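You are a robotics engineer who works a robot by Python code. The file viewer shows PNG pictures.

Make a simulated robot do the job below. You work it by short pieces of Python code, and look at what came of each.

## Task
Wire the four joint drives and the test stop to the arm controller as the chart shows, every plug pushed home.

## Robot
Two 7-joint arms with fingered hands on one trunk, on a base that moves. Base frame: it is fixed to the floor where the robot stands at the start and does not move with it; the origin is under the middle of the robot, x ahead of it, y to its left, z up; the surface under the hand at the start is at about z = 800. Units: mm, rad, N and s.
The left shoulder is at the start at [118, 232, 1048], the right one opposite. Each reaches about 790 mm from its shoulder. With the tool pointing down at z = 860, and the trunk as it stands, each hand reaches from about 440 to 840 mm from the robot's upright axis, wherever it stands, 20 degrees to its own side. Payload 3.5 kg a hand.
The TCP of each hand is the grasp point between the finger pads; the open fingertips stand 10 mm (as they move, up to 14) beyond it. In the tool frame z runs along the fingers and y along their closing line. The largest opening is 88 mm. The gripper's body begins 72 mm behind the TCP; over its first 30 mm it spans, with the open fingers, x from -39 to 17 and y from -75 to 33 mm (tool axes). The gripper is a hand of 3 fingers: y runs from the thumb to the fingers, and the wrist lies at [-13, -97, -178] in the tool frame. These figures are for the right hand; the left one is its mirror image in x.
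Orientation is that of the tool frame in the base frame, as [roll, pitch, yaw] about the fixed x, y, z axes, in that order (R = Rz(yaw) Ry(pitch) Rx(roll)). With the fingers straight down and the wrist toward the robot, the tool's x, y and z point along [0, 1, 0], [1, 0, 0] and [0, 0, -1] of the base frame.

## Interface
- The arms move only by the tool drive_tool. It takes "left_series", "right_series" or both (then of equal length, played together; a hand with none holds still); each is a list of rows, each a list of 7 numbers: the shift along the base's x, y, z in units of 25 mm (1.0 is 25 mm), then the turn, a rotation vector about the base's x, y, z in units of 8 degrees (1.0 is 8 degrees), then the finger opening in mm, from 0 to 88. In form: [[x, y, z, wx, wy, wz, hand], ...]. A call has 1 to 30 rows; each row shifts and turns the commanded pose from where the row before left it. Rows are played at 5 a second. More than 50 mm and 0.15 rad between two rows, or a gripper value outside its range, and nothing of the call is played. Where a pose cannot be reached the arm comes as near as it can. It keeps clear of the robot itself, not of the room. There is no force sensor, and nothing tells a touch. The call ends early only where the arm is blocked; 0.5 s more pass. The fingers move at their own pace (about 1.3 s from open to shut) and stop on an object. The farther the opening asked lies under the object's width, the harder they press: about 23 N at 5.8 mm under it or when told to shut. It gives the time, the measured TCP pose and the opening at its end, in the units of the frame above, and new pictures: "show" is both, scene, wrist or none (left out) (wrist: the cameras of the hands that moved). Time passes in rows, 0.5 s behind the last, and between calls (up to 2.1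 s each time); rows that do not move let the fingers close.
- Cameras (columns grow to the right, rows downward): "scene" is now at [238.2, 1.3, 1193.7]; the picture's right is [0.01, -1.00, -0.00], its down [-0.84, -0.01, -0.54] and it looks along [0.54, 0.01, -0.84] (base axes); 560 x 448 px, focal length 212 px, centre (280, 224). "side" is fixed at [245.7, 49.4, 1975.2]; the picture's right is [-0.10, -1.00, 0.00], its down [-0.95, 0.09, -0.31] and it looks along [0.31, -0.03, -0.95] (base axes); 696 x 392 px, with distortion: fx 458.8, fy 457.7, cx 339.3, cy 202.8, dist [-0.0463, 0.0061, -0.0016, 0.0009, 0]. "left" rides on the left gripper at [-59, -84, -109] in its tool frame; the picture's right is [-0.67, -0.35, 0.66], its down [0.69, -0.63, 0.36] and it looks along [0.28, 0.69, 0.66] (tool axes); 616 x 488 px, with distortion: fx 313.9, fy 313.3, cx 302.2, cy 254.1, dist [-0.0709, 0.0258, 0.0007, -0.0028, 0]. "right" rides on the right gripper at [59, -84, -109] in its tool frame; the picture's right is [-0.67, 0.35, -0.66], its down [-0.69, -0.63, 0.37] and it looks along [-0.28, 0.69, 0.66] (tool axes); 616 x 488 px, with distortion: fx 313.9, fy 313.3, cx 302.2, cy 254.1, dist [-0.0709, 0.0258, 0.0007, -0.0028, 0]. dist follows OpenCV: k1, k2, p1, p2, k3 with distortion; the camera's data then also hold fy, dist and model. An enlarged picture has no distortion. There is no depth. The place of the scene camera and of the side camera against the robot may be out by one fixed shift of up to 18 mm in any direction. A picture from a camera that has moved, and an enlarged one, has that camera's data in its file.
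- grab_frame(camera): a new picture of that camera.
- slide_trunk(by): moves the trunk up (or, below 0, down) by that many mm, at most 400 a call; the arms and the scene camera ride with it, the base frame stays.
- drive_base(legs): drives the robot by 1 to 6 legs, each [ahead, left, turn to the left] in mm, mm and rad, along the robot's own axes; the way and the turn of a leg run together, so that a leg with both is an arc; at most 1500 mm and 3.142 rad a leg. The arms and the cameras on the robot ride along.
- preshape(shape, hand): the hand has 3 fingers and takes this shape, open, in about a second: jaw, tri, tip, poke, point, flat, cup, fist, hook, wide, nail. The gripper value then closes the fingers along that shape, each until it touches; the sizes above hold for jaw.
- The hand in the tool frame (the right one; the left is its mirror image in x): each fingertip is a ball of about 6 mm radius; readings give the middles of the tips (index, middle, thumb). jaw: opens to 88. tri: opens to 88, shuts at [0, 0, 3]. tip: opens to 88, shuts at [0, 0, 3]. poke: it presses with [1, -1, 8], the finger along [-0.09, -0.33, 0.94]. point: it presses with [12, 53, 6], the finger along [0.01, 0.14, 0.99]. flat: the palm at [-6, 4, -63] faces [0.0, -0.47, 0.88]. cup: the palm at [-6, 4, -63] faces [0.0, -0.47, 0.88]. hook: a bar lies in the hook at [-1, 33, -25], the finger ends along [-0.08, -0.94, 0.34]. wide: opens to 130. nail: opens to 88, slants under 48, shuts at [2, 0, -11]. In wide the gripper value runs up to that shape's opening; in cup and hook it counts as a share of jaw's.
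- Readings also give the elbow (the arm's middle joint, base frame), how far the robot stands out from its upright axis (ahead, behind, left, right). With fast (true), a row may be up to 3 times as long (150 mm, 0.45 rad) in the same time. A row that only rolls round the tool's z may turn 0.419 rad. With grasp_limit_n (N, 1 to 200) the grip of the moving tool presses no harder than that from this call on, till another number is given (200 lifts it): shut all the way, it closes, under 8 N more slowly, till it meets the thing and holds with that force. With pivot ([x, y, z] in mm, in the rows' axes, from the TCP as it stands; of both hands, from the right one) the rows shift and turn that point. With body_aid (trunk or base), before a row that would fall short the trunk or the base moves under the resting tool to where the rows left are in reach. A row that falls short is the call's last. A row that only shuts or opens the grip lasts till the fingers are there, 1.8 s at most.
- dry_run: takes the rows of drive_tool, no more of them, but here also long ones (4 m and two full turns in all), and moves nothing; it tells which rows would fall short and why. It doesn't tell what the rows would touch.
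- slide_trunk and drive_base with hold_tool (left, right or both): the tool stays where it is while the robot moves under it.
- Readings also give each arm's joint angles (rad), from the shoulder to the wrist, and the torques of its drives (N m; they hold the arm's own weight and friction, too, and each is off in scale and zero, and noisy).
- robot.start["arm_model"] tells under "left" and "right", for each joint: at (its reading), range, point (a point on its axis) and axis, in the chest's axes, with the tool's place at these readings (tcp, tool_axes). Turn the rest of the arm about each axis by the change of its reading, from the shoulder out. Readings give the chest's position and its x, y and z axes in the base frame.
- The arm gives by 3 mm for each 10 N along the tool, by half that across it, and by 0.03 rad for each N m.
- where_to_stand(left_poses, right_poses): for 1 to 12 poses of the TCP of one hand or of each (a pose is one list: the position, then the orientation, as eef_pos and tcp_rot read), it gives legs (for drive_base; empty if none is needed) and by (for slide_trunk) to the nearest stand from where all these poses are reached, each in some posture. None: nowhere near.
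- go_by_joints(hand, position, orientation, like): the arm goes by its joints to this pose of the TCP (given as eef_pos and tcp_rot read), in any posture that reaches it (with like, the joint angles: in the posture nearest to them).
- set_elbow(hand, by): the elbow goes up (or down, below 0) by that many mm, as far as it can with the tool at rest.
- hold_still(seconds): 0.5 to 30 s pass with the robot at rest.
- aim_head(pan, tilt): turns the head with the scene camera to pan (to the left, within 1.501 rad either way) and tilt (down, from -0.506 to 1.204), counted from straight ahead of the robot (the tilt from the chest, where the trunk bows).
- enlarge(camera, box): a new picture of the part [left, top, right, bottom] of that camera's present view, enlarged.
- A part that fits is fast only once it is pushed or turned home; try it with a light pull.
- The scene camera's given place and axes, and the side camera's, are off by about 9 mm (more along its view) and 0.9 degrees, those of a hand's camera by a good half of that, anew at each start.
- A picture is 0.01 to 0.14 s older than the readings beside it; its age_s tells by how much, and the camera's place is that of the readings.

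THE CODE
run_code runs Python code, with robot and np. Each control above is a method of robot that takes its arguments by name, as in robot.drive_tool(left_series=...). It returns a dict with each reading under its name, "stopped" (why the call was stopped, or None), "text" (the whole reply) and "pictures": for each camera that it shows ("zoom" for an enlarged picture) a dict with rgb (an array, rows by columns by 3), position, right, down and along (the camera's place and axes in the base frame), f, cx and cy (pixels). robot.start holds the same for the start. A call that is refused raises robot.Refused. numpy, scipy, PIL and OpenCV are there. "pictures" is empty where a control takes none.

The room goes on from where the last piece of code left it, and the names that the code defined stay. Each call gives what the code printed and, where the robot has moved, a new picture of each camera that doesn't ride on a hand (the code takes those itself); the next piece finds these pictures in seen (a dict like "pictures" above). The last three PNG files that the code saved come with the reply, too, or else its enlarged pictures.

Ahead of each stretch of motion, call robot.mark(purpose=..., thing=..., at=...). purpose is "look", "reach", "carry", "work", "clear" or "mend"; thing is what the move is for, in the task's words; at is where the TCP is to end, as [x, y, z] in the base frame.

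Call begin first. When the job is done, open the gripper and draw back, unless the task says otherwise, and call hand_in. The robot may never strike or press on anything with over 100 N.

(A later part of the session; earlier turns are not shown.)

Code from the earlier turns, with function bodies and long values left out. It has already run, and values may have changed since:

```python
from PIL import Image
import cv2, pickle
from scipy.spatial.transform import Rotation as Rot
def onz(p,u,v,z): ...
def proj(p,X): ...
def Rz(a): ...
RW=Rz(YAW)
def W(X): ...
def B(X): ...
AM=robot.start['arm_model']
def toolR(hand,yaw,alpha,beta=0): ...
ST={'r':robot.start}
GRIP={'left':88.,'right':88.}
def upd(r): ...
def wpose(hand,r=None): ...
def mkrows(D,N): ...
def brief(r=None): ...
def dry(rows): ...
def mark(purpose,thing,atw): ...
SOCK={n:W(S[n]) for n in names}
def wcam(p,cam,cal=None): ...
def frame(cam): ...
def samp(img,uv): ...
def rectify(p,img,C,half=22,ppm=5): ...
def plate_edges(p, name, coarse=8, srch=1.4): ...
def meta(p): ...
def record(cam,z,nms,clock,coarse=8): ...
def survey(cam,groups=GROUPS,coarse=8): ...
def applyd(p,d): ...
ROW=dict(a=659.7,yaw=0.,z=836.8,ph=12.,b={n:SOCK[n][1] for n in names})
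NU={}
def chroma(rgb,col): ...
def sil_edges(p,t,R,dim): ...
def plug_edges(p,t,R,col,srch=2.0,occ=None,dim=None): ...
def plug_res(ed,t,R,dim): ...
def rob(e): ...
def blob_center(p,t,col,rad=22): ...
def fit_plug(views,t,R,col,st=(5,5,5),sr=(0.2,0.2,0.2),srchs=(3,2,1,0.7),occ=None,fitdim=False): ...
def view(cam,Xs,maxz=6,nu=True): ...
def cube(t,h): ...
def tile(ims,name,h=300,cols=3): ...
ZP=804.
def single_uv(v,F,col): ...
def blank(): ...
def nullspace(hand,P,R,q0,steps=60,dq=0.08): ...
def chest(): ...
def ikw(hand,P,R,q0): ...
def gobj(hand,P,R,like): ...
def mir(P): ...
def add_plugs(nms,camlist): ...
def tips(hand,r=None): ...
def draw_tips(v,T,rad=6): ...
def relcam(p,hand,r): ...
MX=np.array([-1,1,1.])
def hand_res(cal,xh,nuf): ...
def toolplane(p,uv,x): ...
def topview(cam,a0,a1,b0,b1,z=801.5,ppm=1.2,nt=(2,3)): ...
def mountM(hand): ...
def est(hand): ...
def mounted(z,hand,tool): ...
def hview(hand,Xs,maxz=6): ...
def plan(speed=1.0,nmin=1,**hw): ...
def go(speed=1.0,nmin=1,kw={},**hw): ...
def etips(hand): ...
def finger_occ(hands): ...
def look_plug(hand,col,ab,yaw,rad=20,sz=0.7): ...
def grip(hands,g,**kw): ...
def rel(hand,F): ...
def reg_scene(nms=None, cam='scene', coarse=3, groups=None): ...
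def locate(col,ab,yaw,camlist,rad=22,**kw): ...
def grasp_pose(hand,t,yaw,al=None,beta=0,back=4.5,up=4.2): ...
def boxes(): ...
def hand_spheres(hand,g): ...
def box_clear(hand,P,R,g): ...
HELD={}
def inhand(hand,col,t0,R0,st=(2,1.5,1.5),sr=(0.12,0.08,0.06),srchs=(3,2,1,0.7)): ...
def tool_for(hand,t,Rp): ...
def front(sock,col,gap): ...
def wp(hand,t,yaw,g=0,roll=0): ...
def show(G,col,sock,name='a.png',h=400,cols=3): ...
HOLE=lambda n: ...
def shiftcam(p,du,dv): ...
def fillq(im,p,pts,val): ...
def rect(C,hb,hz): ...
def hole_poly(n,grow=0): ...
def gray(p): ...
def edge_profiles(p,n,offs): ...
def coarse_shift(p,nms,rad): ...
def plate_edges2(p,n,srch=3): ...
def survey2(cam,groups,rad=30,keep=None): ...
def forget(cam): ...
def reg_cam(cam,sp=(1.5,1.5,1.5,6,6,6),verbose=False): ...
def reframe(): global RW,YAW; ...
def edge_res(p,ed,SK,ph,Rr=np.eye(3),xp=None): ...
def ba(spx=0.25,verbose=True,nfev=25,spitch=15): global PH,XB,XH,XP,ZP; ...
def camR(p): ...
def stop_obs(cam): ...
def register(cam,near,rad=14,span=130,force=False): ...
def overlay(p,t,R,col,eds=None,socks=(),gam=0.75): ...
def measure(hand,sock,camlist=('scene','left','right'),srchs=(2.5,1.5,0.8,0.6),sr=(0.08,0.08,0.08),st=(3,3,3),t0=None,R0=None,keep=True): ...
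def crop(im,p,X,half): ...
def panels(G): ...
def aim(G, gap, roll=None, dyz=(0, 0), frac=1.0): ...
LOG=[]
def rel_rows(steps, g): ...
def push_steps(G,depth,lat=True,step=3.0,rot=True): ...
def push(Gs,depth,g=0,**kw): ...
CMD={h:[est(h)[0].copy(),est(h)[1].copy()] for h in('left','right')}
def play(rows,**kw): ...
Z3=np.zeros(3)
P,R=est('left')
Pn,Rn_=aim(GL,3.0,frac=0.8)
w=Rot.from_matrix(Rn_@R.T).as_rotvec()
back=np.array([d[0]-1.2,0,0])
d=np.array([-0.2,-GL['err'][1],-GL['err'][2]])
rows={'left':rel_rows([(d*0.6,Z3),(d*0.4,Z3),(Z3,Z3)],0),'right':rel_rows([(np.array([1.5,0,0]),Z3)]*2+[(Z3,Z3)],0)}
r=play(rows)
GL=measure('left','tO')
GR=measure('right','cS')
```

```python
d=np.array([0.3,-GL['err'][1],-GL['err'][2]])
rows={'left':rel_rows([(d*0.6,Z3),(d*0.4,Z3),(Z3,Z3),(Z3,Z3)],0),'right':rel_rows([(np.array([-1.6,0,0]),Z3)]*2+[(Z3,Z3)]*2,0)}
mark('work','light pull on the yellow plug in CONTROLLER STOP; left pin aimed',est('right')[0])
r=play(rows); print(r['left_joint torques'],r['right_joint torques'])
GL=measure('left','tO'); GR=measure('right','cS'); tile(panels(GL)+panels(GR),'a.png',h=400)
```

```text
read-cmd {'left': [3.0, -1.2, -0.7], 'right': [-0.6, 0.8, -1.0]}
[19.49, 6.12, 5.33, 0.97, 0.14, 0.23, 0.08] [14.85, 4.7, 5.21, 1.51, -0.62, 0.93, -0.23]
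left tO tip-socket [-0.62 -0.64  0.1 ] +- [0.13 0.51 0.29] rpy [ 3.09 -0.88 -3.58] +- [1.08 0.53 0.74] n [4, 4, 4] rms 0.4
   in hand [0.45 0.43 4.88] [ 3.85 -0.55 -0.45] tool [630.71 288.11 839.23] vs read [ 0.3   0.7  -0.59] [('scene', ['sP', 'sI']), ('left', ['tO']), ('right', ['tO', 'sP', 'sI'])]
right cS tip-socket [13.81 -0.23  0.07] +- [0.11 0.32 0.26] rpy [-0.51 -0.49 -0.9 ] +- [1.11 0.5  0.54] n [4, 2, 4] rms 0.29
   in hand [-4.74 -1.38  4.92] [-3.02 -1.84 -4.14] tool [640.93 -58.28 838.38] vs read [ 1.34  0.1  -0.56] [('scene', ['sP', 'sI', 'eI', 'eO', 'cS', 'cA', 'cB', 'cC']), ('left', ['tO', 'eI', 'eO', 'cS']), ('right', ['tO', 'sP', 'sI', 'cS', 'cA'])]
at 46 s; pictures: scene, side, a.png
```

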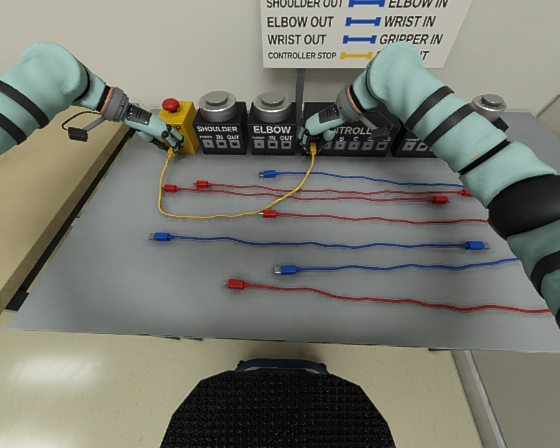

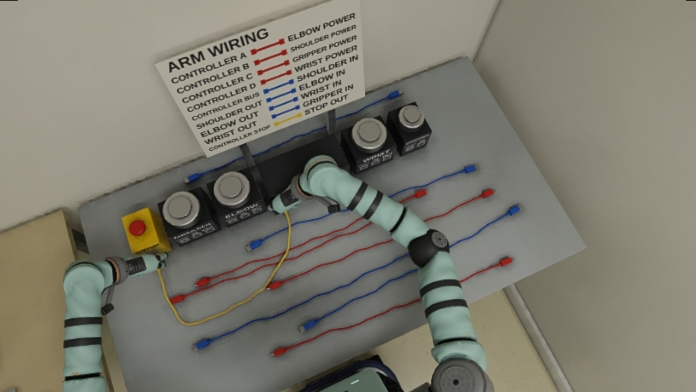

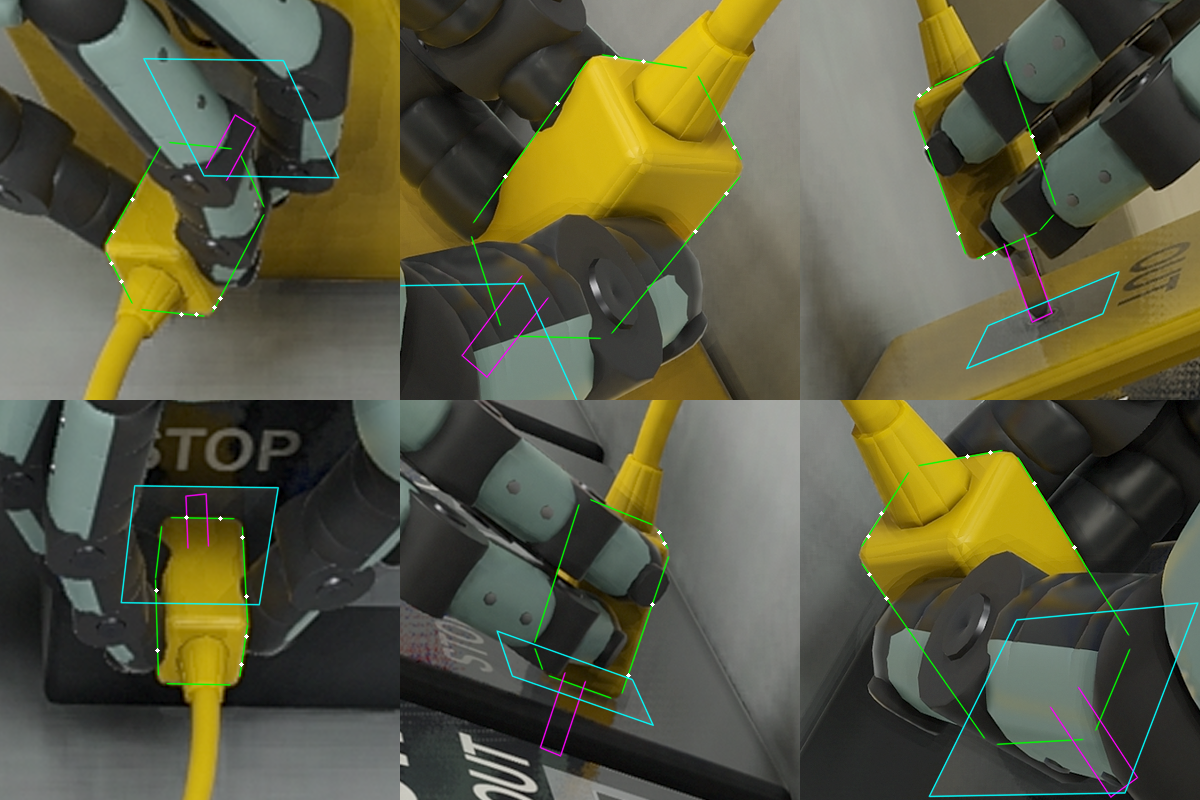

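```python
def jac(hand,r=None):
    r=r or ST['r']; q=np.array(r[hand+'_joint angles']); m=AM[hand]; R=np.eye(3); t=np.zeros(3); ax=[];pt=[]
    for i in range(7):
        p=np.array(m['point'][i]); a=np.array(m['axis'][i]); a=a/np.linalg.norm(a); pt.append(R@p+t); ax.append(R@a)
        Ri=Rot.from_rotvec(a*(q[i]-m['at'][i])).as_matrix(); t=R@(p-Ri@p)+t; R=R@Ri
    T=R@np.array(m['tcp'])+t; cr=RW.T@np.array(r['chest axes']).T
    return np.array([cr@np.cross(a,T-p) for a,p in zip(ax,pt)])/1000
TQ0={'left':np.array([20.4,5.5,5.1,0.9,0.13,0.21,0.08]),'right':np.array([14.46,4.84,5.33,2.13,0.21,0.39,0.02])}
def force(hand,tq=None):
    J=jac(hand); d=(np.array(ST['r'][hand+'_joint torques']) if tq is None else np.array(tq))-TQ0[hand]; w=1/np.array([0.8,0.7,0.3,0.35,0.06,0.06,0.04])
    return np.linalg.lstsq(J*w[:,None],d*w,rcond=None)[0]   # force the hand exerts, work frame
print(force('right'),force('right',[17.13,6.88,6.3,0.12,-1.49,1.29,-0.45]),force('right',[16.1,6.16,5.79,0.97,-0.77,0.84,-0.23]),force('left'),force('left',[22.94,5.67,5.14,-0.3,-0.25,0.76,-0.18]))
rows={'left':rel_rows([(np.array([0,0.6,0]),Z3),(np.array([0.8,0,0]),Z3),(np.array([1.2,0,0]),Z3),(np.array([1.2,0,0]),Z3)],0),'right':rel_rows([(np.array([-1.2,0,0]),Z3)]*3+[(Z3,Z3)],0)}
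r=play(rows); print(force('left'),force('right'))
GL=measure('left','tO'); GR=measure('right','cS'); tile(panels(GL)+panels(GR),'a.png',h=400)
```

```text
[ 7.67  2.53 -2.87] [13.97  1.3  -1.51] [ 7.64  0.4  -0.86] [-0.04  0.2   0.42] [ 5.59  0.41 -0.74]
read-cmd {'left': [3.2, 0.8, -0.5], 'right': [2.4, 0.2, -0.7]}
[1.01 0.91 0.39] [-1.62  0.95 -1.88]
left tO tip-socket [2.96 0.08 0.16] +- [0.16 0.56 0.3 ] rpy [ 3.06 -1.32 -4.6 ] +- [1.1  0.54 0.74] n [4, 4, 4] rms 0.36
   in hand [0.6  0.9  5.46] [ 3.84 -1.02 -1.38] tool [634.06 289.83 839.59] vs read [ 0.32 -0.21 -0.43] [('scene', ['tO', 'sP', 'sI']), ('left', []), ('right', ['tO', 'sP', 'sI'])]
right cS tip-socket [13.79 -0.07  0.13] +- [0.11 0.39 0.27] rpy [-0.39 -0.88 -0.08] +- [1.4  0.53 0.62] n [3, 3, 4] rms 0.37
   in hand [-6.03 -1.19  5.22] [-2.94 -2.19 -3.22] tool [639.59 -58.78 838.2 ] vs read [ 0.57  0.17 -1.02] [('scene', ['tO', 'sP', 'sI', 'eI', 'eO', 'cS', 'cA', 'cB', 'cC']), ('left', ['eI', 'eO', 'cS']), ('right', ['tO', 'sP', 'sI', 'cS', 'cA'])]
at 47 s; pictures: scene, side, a.png
```

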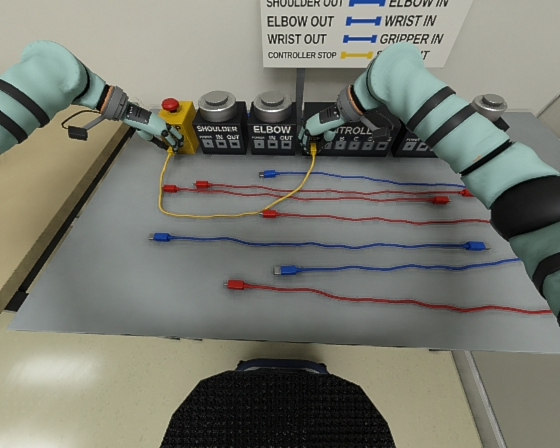

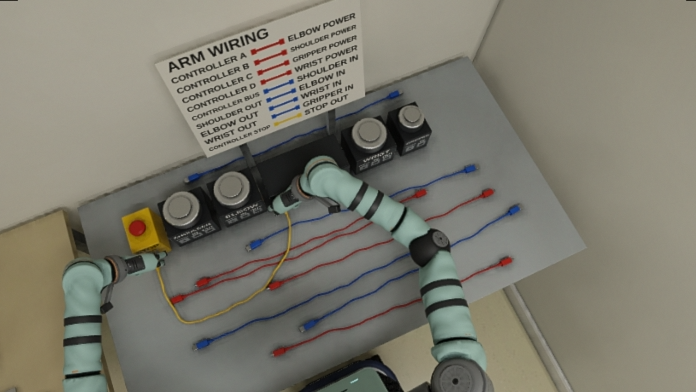

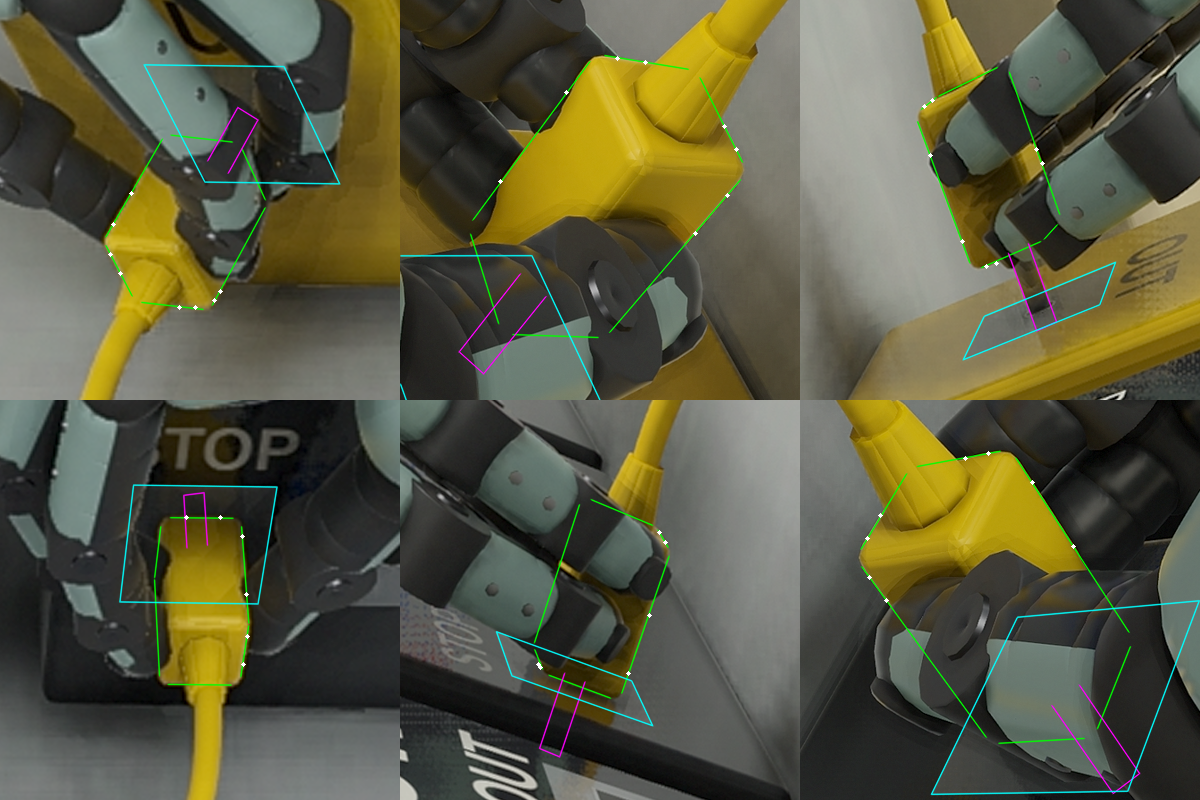

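```python
rows={'left':rel_rows([(np.array([1.5,-1.2,0.3]),Z3),(np.array([2.5,-0.9,0.3]),Z3),(np.array([3,0,0]),Z3),(np.array([3,0,0]),Z3),(np.array([3,0,0]),Z3),(np.array([2.5,0,0]),Z3)],0),'right':rel_rows([(np.array([-0.6,0,0]),Z3)]*2+[(Z3,Z3)]*4,0)}
mark('work','yellow plug into STOP OUT',est('left')[0]+[11,-2,0])
r=play(rows); print(force('left'),force('right'),r['left_fingertips'])
GL=measure('left','tO'); GR=measure('right','cS'); tile(panels(GL)+panels(GR),'a.png',h=400)
```

```text
read-cmd {'left': [1.8, -0.9, -1.1], 'right': [1.8, -0.3, -1.3]}
[ 6.36  1.05 -0.69] [-6.67  1.54 -0.78] [[-4.9, 8.4, 3.4], [7.9, 9.3, 1.7], [-3.3, -10.0, 1.2]]
left tO tip-socket [17.18 -0.09  0.37] +- [3.   0.69 0.47] rpy [ 3.73 -1.53  0.07] +- [4.41 0.69 1.04] n [1, 1, 1] rms 0.14
   in hand [0.85 0.19 5.21] [ 4.64 -1.35  3.28] tool [647.99 286.69 839.34] vs read [ 0.17  0.46 -0.71] [('scene', ['sP', 'sI']), ('left', ['sP']), ('right', ['sP', 'sI'])]
right cS tip-socket [13.62  0.14 -0.01] +- [0.08 0.34 0.27] rpy [-1.54 -1.05  1.36] +- [1.32 0.5  0.55] n [4, 3, 4] rms 0.38
   in hand [-7.   -1.19  5.23] [-4.11 -2.19 -1.73] tool [638.5  -59.31 837.73] vs read [ 1.3   0.12 -0.96] [('scene', ['sP', 'sI', 'eI', 'eO', 'cS', 'cA', 'cB', 'cC']), ('left', ['sP', 'eI', 'eO', 'cS']), ('right', ['sP', 'sI', 'cS', 'cA'])]
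at 49 s; pictures: scene, side, a.png
```

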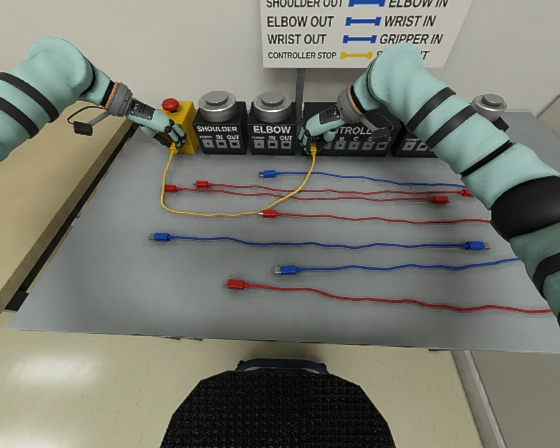

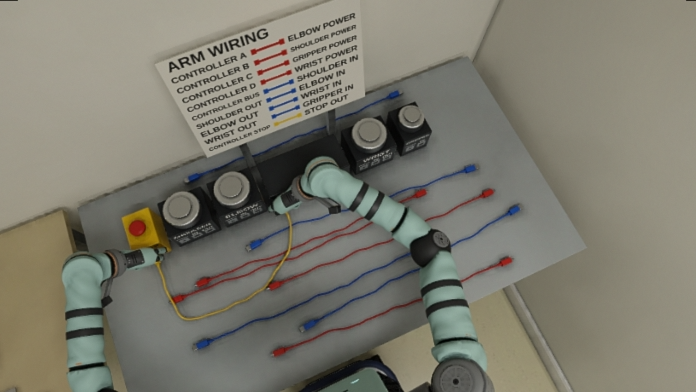

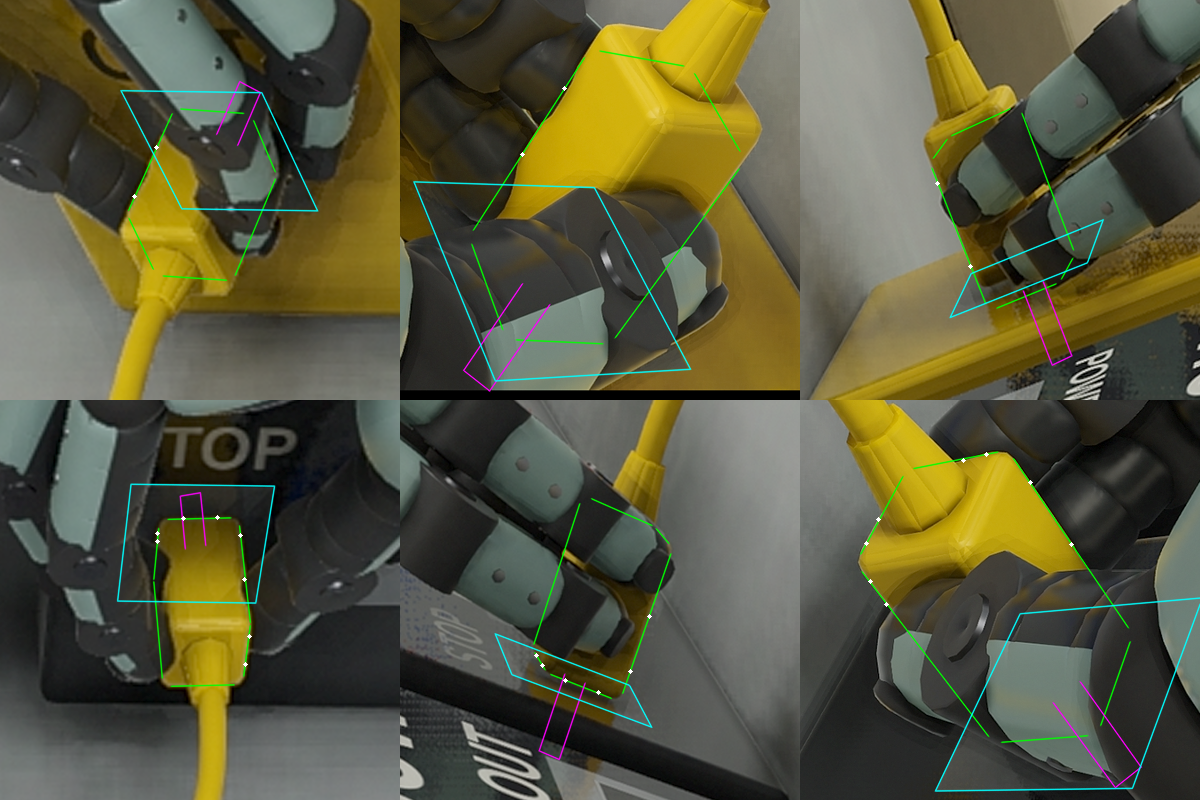

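```python
HELD['left']['t']=HELD['left']['t']-HELD['left']['R'][:,0]*4.5
GL=measure('left','tO'); print(etips('left')-SOCK['tO']); tile(panels(GL),'a.png',h=400)
```

```text
left tO tip-socket [13.22  0.2  -0.03] +- [0.1  0.41 0.29] rpy [ 2.12 -1.12  0.54] +- [1.23 0.5  0.67] n [1, 4, 3] rms 0.23
   in hand [-2.88  0.28  4.11] [ 2.98 -0.97  3.68] tool [647.91 286.6  839.12] vs read [ 0.09  0.37 -0.93] [('scene', ['sP', 'sI', 'eI', 'eO', 'cS', 'cA', 'cB', 'cC']), ('left', ['sP', 'eI', 'eO', 'cS']), ('right', ['sP', 'sI', 'cS', 'cA'])]
[[-17.45  -8.41   0.58]
 [ -5.69  -9.89   5.79]
 [-15.5    9.94   2.88]]
at 49 s; pictures: a.png
```

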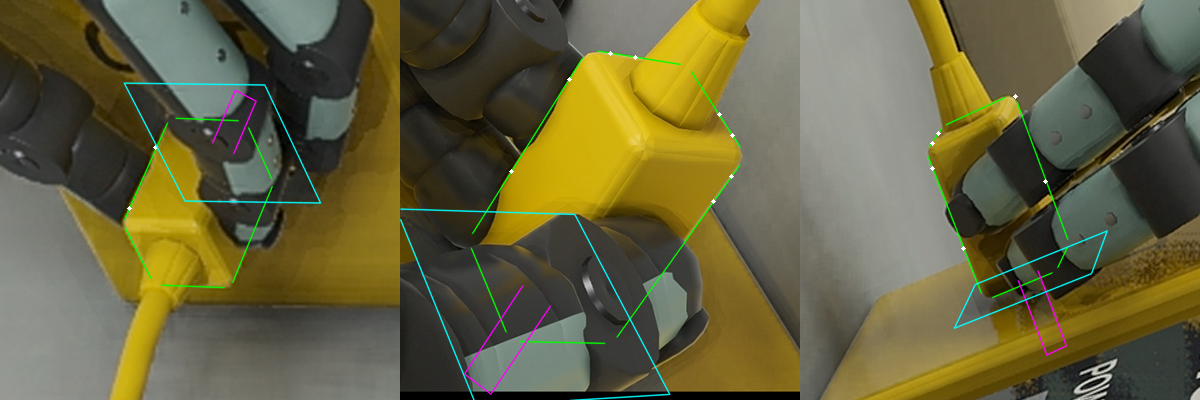

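```python
rows={'left':rel_rows([(np.array([1.6,0,0]),Z3)]*2+[(Z3,Z3)],0),'right':rel_rows([(np.array([1.3,0,0]),Z3)]*2+[(Z3,Z3)],0)}
r=play(rows); print(force('left'),force('right'),r['left_fingertips'])
HELD['left']['t']=HELD['left']['t']-HELD['left']['R'][:,0]*1.0
GL=measure('left','tO'); tile(panels(GL),'a.png',h=400)
```

```text
read-cmd {'left': [-0.8, -0.2, -0.9], 'right': [0.2, -0.4, -1.0]}
[11.58  1.4  -0.75] [-2.85  0.49  0.99] [[-6.6, 8.3, 3.2], [6.9, 8.7, 1.5], [-3.2, -10.7, 0.6]]
left tO tip-socket [13.69  0.08 -0.17] +- [0.19 0.53 0.39] rpy [ 1.58 -0.5  -2.26] +- [1.86 0.54 0.69] n [1, 4, 2] rms 0.23
   in hand [-3.86 -0.04  4.5 ] [ 2.26 -0.46  0.99] tool [649.22 287.47 839.95] vs read [ 0.72  0.53 -0.27] [('scene', ['sP', 'sI']), ('left', []), ('right', ['sP', 'sI'])]
at 50 s; pictures: scene, side, a.png
```

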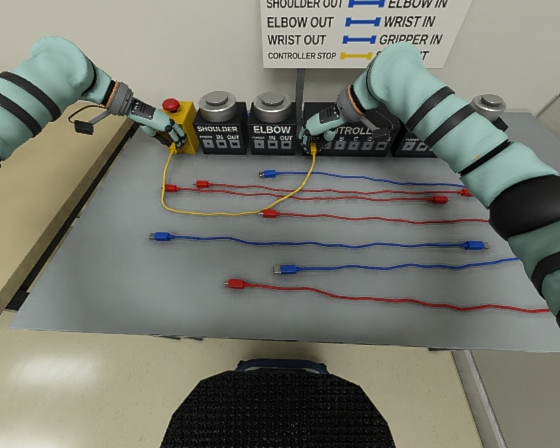

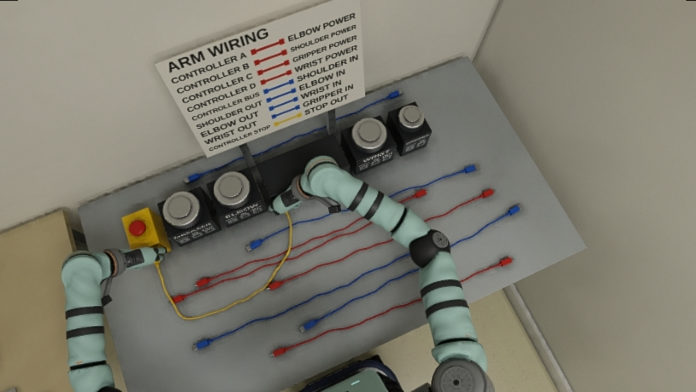

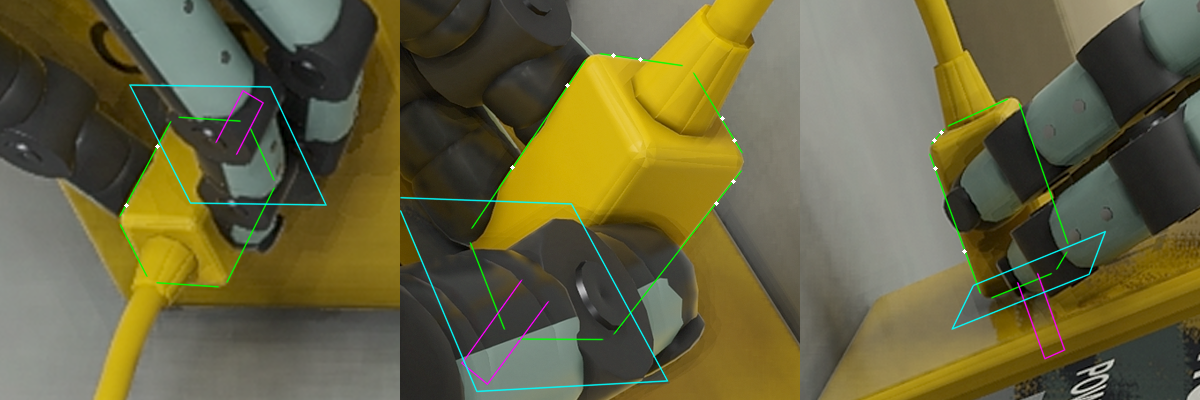

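```python
mark('work','light pull on the yellow plug in STOP OUT',est('left')[0]-[4,0,0])
r=play({'left':rel_rows([(np.array([-2.0,0,0]),Z3)]*4,0)}); print(force('left'),force('right'),r['left_fingertips'])
P,R=est('left'); HELD['left']['t']=R.T@(GL['t']-P)
GL=measure('left','tO'); tile(panels(GL),'a.png',h=400)
```

```text
read-cmd {'left': [5.6, -0.7, -0.7], 'right': [0.5, 0.0, -1.0]}
[-4.19  0.35 -2.23] [ 3.45  0.82 -1.35] [[-4.4, 7.8, 3.6], [8.5, 9.3, 2.1], [-0.2, -11.3, 2.1]]
left tO tip-socket [13.64 -0.1  -0.19] +- [0.14 0.45 0.33] rpy [ 1.88 -0.89 -2.26] +- [1.79 0.54 0.69] n [1, 4, 2] rms 0.19
   in hand [-1.69  0.05  4.54] [ 2.75 -0.46  0.71] tool [647.05 287.52 839.18] vs read [ 0.21  1.06 -1.29] [('scene', ['tO', 'sP', 'sI']), ('left', ['sP']), ('right', ['sP', 'sI'])]
at 51 s; pictures: scene, side, a.png
```

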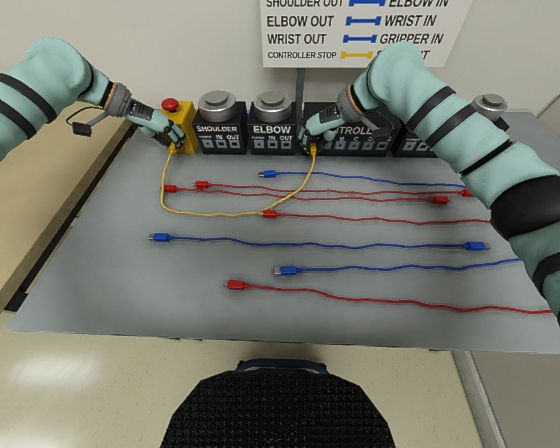

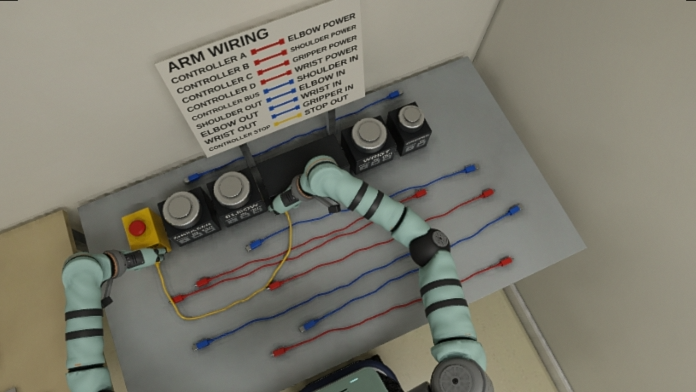

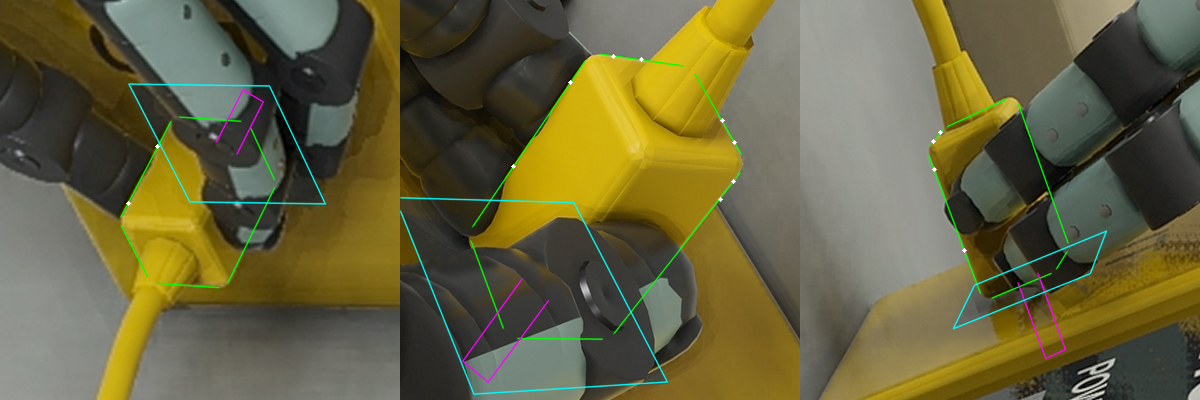

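```python
AL=np.radians(10)
def release_wps(hand,g=24,up=45):
    P,R=est(hand); return [(P+[-1,0,0.3],R,g),(P+[-8,0,14],R,g),(P+[-22,0,up],R,g)]
def leave(targets,g=24,speed=0.9,hold=2,gend=30):
    hw={}
    for h,w in targets.items():
        GRIP[h]=g if np.isscalar(g) else g[h]; hw[h]=release_wps(h,GRIP[h])+w
    rows=plan(speed=speed,**hw)
    for h in rows: rows[h]=[[0,0,0,0,0,0,float(GRIP[h])]]*hold+rows[h]
    return rows
tg={'left':[(np.array([520,280,935.]),toolR('left',np.radians(80),AL),30)],'right':[(np.array([520,-380,935.]),toolR('right',np.radians(-85),AL),30)]}
rows=leave(tg); print(len(rows['left']),dry(rows)); print(np.array(rows['right'])[:7,:3]*25)
```

```text
16 every row is in reach
left fingertips at the last pose, as now bent (base frame): [[411.0, 425.0, 932.0], [410.0, 437.0, 935.0], [392.0, 426.0, 933.0]]
right fingertips at the last pose, as now bent (base frame): [[621.0, -191.0, 932.0], [626.0, -203.0, 934.0], [604.0, -203.0, 934.0]]
[[  0.     0.     0.  ]
 [  0.     0.     0.  ]
 [ -7.28  -2.4   13.81]
 [-13.    -9.38  30.84]
 [  0.28 -28.63   5.45]
 [  0.78 -29.27   4.46]
 [  0.78 -29.27   4.46]]
at 51 s; pictures: scene, side
```

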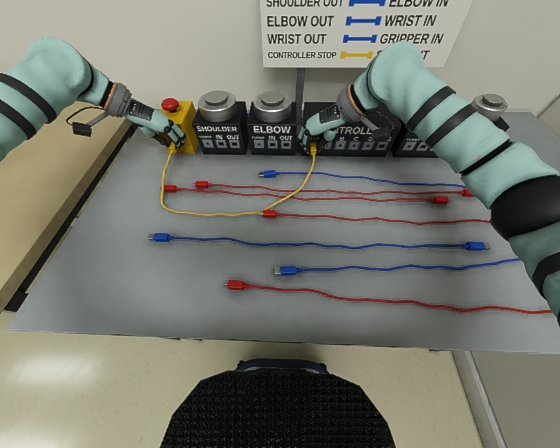

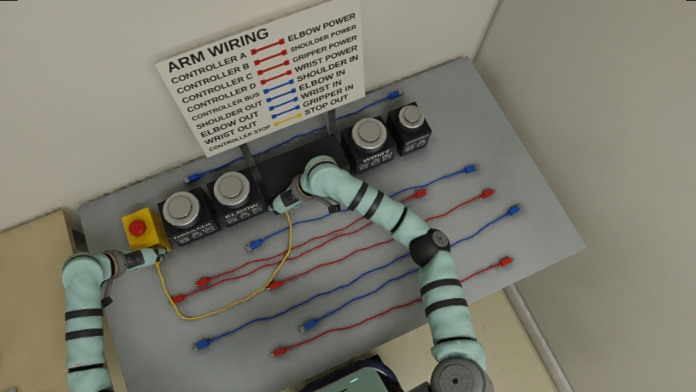

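```python
def obstacle_clear(hand,P,R,g):
    H=hand_spheres(hand,g); m=MX if hand=='left' else np.ones(3)
    H=np.r_[H,[[*(np.array([-13,-55,-122])*m),40],[*(np.array([-13,-97,-178])*m),50],[*(np.array([59,-90,-115])*m),24]]]
    X=H[:,:3]@R.T+P; best=1e9; a=ROW['a']; b=ROW['b']
    bx=[(a0,a1,b0,b1,0,z) for a0,a1,b0,b1,z in boxes()]+[(a+8,a+98,b[n]-44,b[n]+44,0,925) for n in('sI','eI','wI')]+[(a+15,a+85,b['gI']-16,b['gP']+16,0,925),(a+30,a+75,b['tO']-22,b['tO']+22,0,915),(783,900,-360,75,945,1260),(880,1000,-900,900,0,2500)]
    for a0,a1,b0,b1,z0,z1 in bx:
        d=np.linalg.norm(np.maximum(0,np.maximum([a0,b0,z0]-X,X-[a1,b1,z1])),axis=1)-H[:,3]; best=min(best,d.min())
    return best
def check(rows):
    out={}; tr={}
    for h,rs in rows.items():
        P,R=est(h); c=[]; tr[h]=[]
        for rr in rs:
            P=P+W(rr[:3])*25; R=Rot.from_rotvec(W(rr[3:6])*np.radians(8)).as_matrix()@R; c.append(obstacle_clear(h,P,R,max(10,rr[6]))); tr[h].append((P,R,rr[6]))
        out[h]=(round(min(c),1),int(np.argmin(c)))
    if len(tr)==2:
        dd=[];sp=[]
        for (Pl,Rl,gl),(Pr,Rr,gr) in zip(tr['left'],tr['right']):
            A=hand_spheres('left',max(10,gl));Bq=hand_spheres('right',max(10,gr))
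            A=np.r_[A,[[13,-55,-122,40],[13,-97,-178,50],[-59,-90,-115,24]]];Bq=np.r_[Bq,[[-13,-55,-122,40],[-13,-97,-178,50],[59,-90,-115,24]]]
            dd.append((np.linalg.norm((A[:,:3]@Rl.T+Pl)[:,None]-(Bq[:,:3]@Rr.T+Pr)[None],axis=2)-A[:,3,None]-Bq[None,:,3]).min()); sp.append(np.linalg.norm(Pl-Pr))
        out['hands']=round(min(dd)); out['span']=round(max(sp))
    return out
print(check(rows))
mark('clear','yellow cable; on to the red cables',tg['left'][0][0])
r=play(rows); brief(); DONE={'tO':'Y','cS':'Y'}
print(register('scene',[0,-250,250],span=200))
Image.fromarray(topview('scene',400,690,-620,400,nt=(1,4))).save('a.png')
```

```text
{'left': (np.float64(-0.5), 0), 'right': (np.float64(7.9), 0), 'hands': 267, 'span': 660}
read-cmd {'left': [1.9, -1.1, -0.6], 'right': [0.7, -1.6, -2.1]}
left [515.47 279.22 934.9 ] g 29.3 q [ 1.68  1.56 -1.18  2.13  1.65 -1.45  1.25] elb [ 225.1   497.11 1111.6 ]
right [ 520.23 -381.08  933.8 ] g 27.7 q [ 1.08  1.76 -0.64  2.02  1.68 -1.34  0.99] elb [ 171.08 -518.98 1101.3 ]
base [-24.3   -4.41] 1.06 t 56.0 stopped None
(array([-0.19,  0.6 , -0.37,  0.11, -0.  , -0.18]), ['tO', 'sP', 'sI', 'sO', 'eP', 'eI', 'eO', 'cS', 'cA', 'cB', 'cC', 'cD', 'cU', 'wP', 'wI', 'wO', 'gP'])
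Traceback (most recent call last):
  File "code68", line 29, in <module>
    Image.fromarray(topview('scene',400,690,-620,400,nt=(1,4))).save('a.png')
                    ~~~~~~~^^^^^^^^^^^^^^^^^^^^^^^^^^^^^^^^^^^
  File "code29", line 12, in topview
    y=int((a1-a)*ppm); out[y,::4]=255; cv2.putText(out,str(a),(2,y-2),0,0.4,(255,255,255),1)
                       ~~~^^^^^^^
IndexError: index 348 is out of bounds for axis 0 with size 348
at 56 s; pictures: scene, side, 639_zoom.png, 640_zoom.png, 641_zoom.png
```

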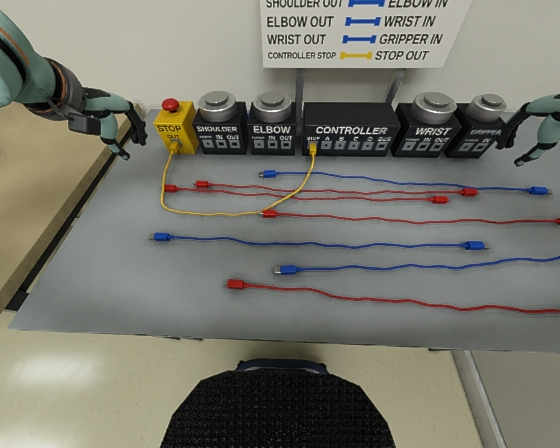

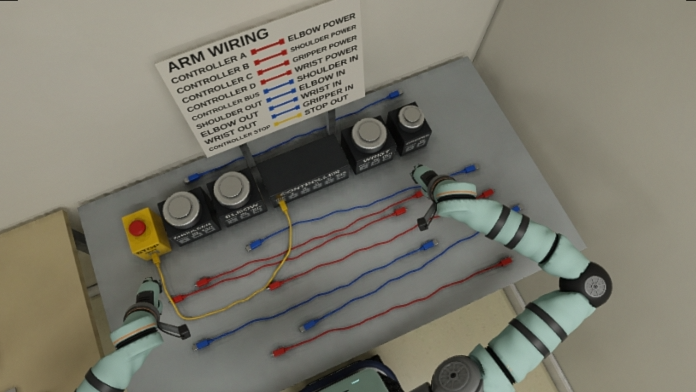

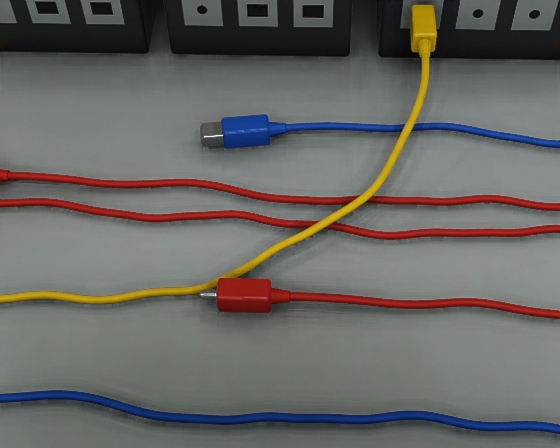

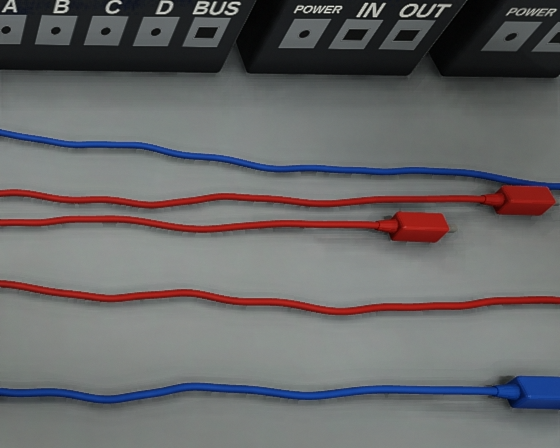

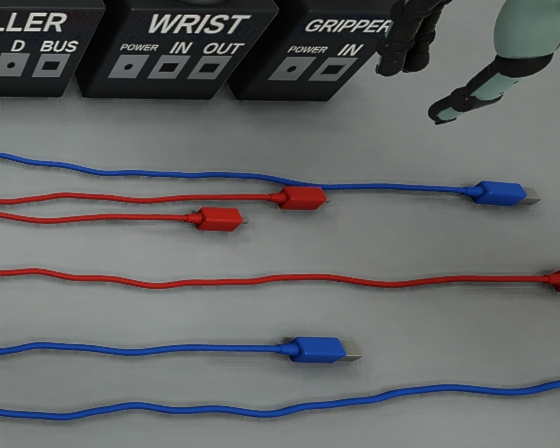

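```python
def topview(cam,a0,a1,b0,b1,z=801.5,ppm=1.2,nt=(2,3)):
    aa,bb=np.meshgrid(np.arange(a1,a0,-1/ppm),np.arange(b1,b0,-1/ppm),indexing='ij'); X=np.stack([aa,bb,np.full_like(aa,z)],-1)
    p=wcam(frame(cam),cam); k=(cam,ST['r']['clock'] if cam!='side' else 0)
    if k in NU: p=applyd(p,NU[k])
    uv=(proj(p,X.reshape(-1,3)).reshape(*X.shape[:2],2)-.5).astype(np.float32); out=cv2.remap(p['rgb'],uv[...,0],uv[...,1],cv2.INTER_LINEAR)
    for I in np.array_split(np.arange(aa.shape[0]),nt[0]):
        for J in np.array_split(np.arange(aa.shape[1]),nt[1]):
            sub=X[I[0]:I[-1]+1,J[0]:J[-1]+1]; v=view(cam,sub[[0,0,-1,-1],[0,-1,0,-1]])
            if v is None: continue
            uv=(proj(v,sub.reshape(-1,3)).reshape(*sub.shape[:2],2)-.5).astype(np.float32); h,w=v['rgb'].shape[:2]
            ok=(uv[...,0]>0)&(uv[...,0]<w-1)&(uv[...,1]>0)&(uv[...,1]<h-1)
            out[I[0]:I[-1]+1,J[0]:J[-1]+1][ok]=cv2.remap(v['rgb'],uv[...,0],uv[...,1],cv2.INTER_LINEAR)[ok]
    for a in range(int(np.ceil(a0/100))*100,int(a1),100):
        y=min(int((a1-a)*ppm),out.shape[0]-1); out[y,::5]=255; cv2.putText(out,str(a),(2,y-2),0,0.4,(255,255,255),1)
    for b in range(int(np.ceil(b0/100))*100,int(b1),100):
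        x=min(int((b1-b)*ppm),out.shape[1]-1); out[::5,x]=255; cv2.putText(out,str(b),(x+2,out.shape[0]-4),0,0.4,(255,255,255),1)
    return out
Image.fromarray(topview('scene',380,690,-620,400,nt=(1,4))).save('a.png')
v1=hview('left',cube(np.array([538,245,806.]),[40,70,5])); v2=hview('right',cube(np.array([528,-375,806.]),[40,70,5]))
tile([v1['rgb'],v2['rgb']],'b.png',h=440)
```

```text
at 56 s; pictures: a.png, b.png
```

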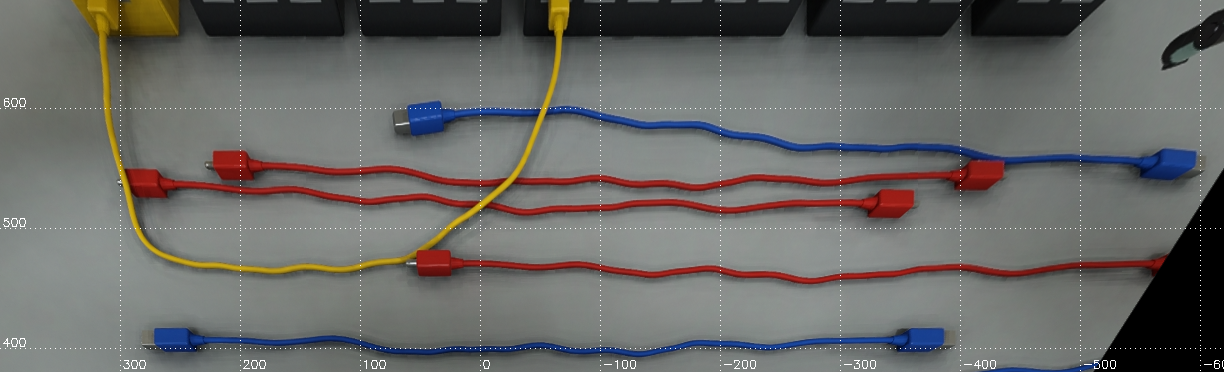

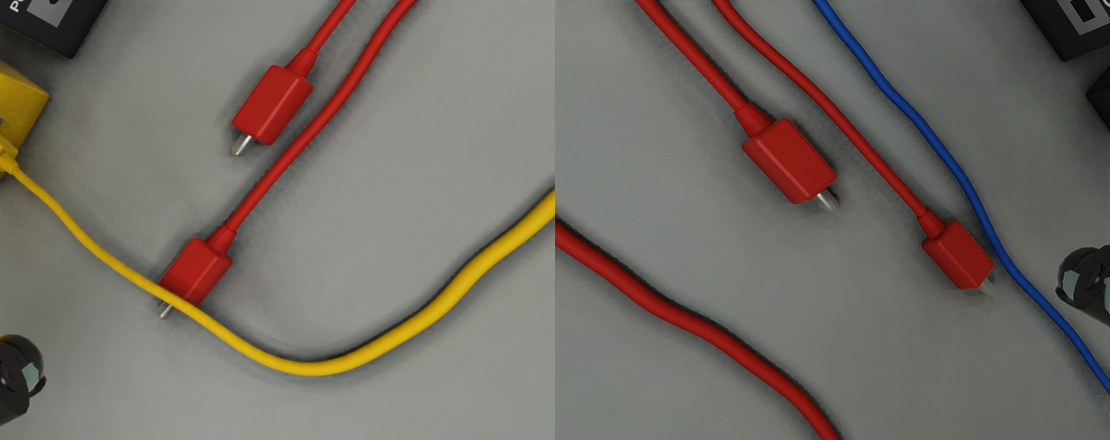

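```python
def grasp_pose(hand,t,yaw,al=None,beta=0,back=6.0,up=4.3):
    al=AL if al is None else al
    R=toolR(hand,yaw,al,beta*(1 if hand=='right' else -1)); d=np.array([np.cos(yaw),np.sin(yaw),0])
    return np.array(t)-d*back+[0,0,up]+R[:,1]*0.5,R
def look_plug(hand,col,ab,yaw,rad=20,sz=0.7,occ=False,srchs=(3,2,1,0.7)):
    t=np.array([*ab[:2],ZP]); v=hview(hand,cube(t,[24,24,10])); c=blob_center(v,t,col,rad=rad) if rad else None
    if c is not None: t=onz(v,*c,ZP)
    F=fit_plug([v],t,Rz(yaw),col,st=(6,6,sz),sr=(0.02,0.02,0.3),srchs=srchs); F['views']=[v]; F['yaw']=np.arctan2(F['R'][1,0],F['R'][0,0]); F['col']=col
    P,R=est(hand); e=P-grasp_pose(hand,F['t'],F['yaw'])[0]; F['off']=e
    print(hand,col,F['t'],round(np.degrees(F['yaw']),1),F['n'],round(F['rms'],2),'sd',F['sd'][:3],'hand off',e); return F
def tare(*hands):
    for h in hands: TQ0[h]=np.array(ST['r'][h+'_joint torques'])
def showF(Fs,name='a.png'):
    out=[]
    for F in Fs:
        v=F['views'][0]; X=F['t']; half=30; uv=proj(v,X)[0]; s=200/(half*v['f']/((X-v['position'])@v['along']))
        q=dict(v); q['rgb']=crop(v['rgb'],v,X,half); q['f']=v['f']*s; q['cx']=200.5+(v['cx']-uv[0])*s; q['cy']=200.5+(v['cy']-uv[1])*s
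        out.append(overlay(q,F['t'],F['R'],F['col'],F['eds'][0]))
    tile(out,name,h=400)
Fl=look_plug('left','R',(531,277),np.radians(88)); Fr=look_plug('right','R',(515,-336),np.radians(-91))
Pl,Rl=grasp_pose('left',Fl['t'],Fl['yaw']); Pr,Rr=grasp_pose('right',Fr['t'],Fr['yaw'])
mark('reach','red cable for CONTROLLER A - ELBOW POWER',Pl)
GRIP['left']=GRIP['right']=24; tare('left','right')
r=go(speed=0.55,left=[(Pl+[0,-3,35],Rl,24),(Pl+[0,0,0.7],Rl,24)],right=[(Pr+[0,0,35],Rr,23),(Pr+[0,0,0.7],Rr,23)])
print(force('left'),force('right'))
Fl=look_plug('left','R',Fl['t'],Fl['yaw'],rad=0); Fr=look_plug('right','R',Fr['t'],Fr['yaw'],rad=0); showF([Fl,Fr])
```

```text
left R [534.1  274.98 805.94] 88.3 [3] 0.21 sd [0.31 0.17 0.66] hand off [-18.11  10.61 124.88]
right R [ 517.32 -337.42  806.34] -91.2 [5] 0.34 sd [0.23 0.11 0.57] hand off [  2.32 -50.18 123.22]
read-cmd {'left': [1.9, -2.3, 1.0], 'right': [0.7, 2.1, -1.7]}
left err [ 0.02 -1.25  1.63] [-0.1   0.05 -0.44] g 23.1 q567 [1.253, -1.419, 1.56]
right err [0.   3.66 0.43] [-0.21  0.18  0.38] g 23.8 q567 [1.265, -1.449, 1.412]
[-2.    0.05  3.07] [-0.65 -0.08  1.24]
left R [533.89 275.14 806.13] 88.3 [4] 0.26 sd [0.45 0.36 0.55] hand off [ 0.22 -1.41  2.13]
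right R [ 517.59 -337.76  806.14] -91.2 [4] 0.44 sd [0.5  0.41 0.58] hand off [-0.27  4.    1.34]
at 58 s; pictures: scene, side, a.png
```

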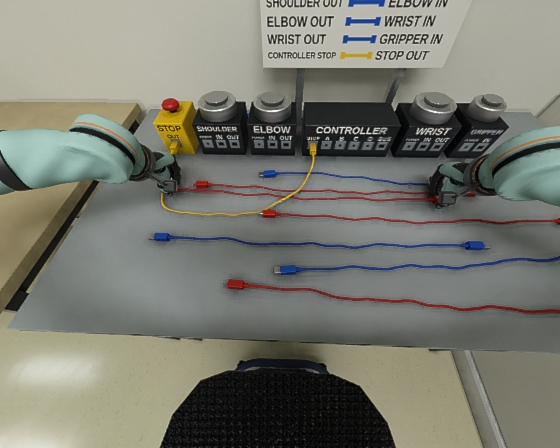

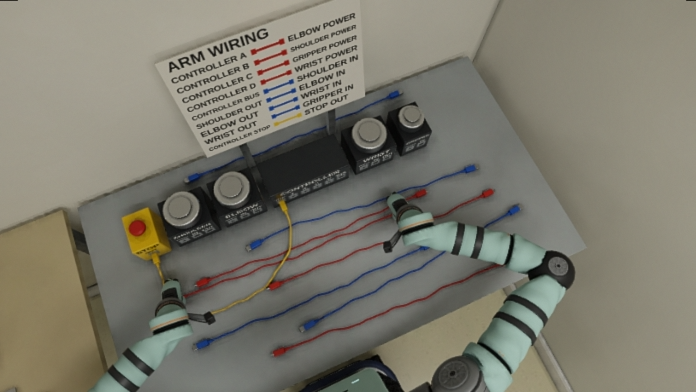

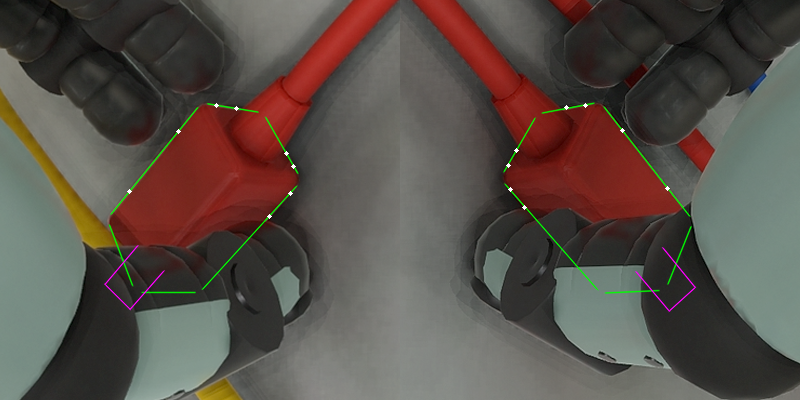

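```python
c0=ST['r']['chest position']
r=upd(robot.hold_still(seconds=1.0)); print(r['clock'],c0,r['chest position'],{h:(est(h)[0]-CMD[h][0]).round(1).tolist() for h in CMD})
Fl=look_plug('left','R',Fl['t'],Fl['yaw'],rad=0); Fr=look_plug('right','R',Fr['t'],Fr['yaw'],rad=0); print(force('left'),force('right')); blank()
```

```text
58.8 [32.3, 12.5, 1039.9] [32.2, 12.5, 1039.8] {'left': [2.0, -2.4, 1.2], 'right': [0.7, 2.0, -1.5]}
left R [533.93 275.19 806.12] 88.3 [4] 0.3 sd [0.45 0.36 0.55] hand off [ 0.24 -1.49  2.34]
right R [ 517.62 -337.73  806.11] -91.2 [4] 0.39 sd [0.5  0.4  0.58] hand off [-0.33  3.88  1.52]
[-2.3   0.13  3.41] [-1.81 -0.11  2.4 ]
at 59 s; pictures: scene, side, z.png
```

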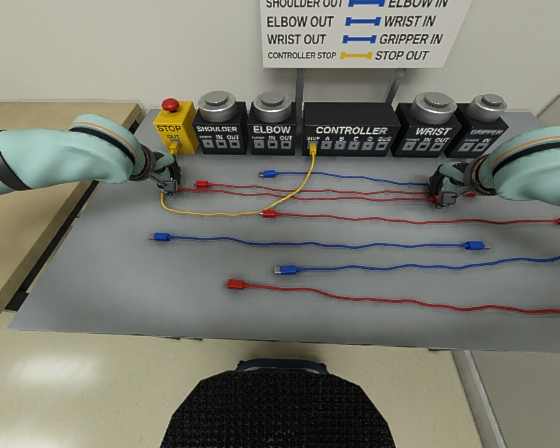

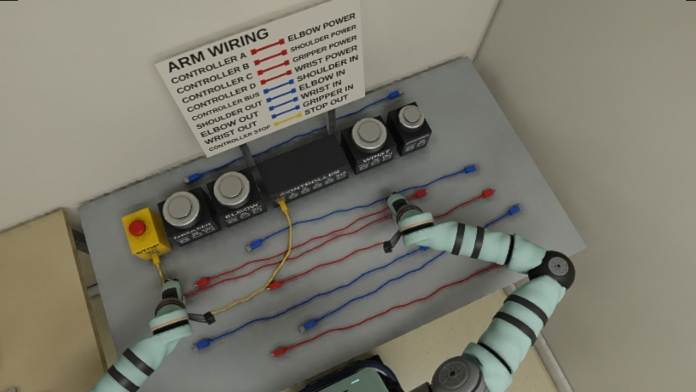

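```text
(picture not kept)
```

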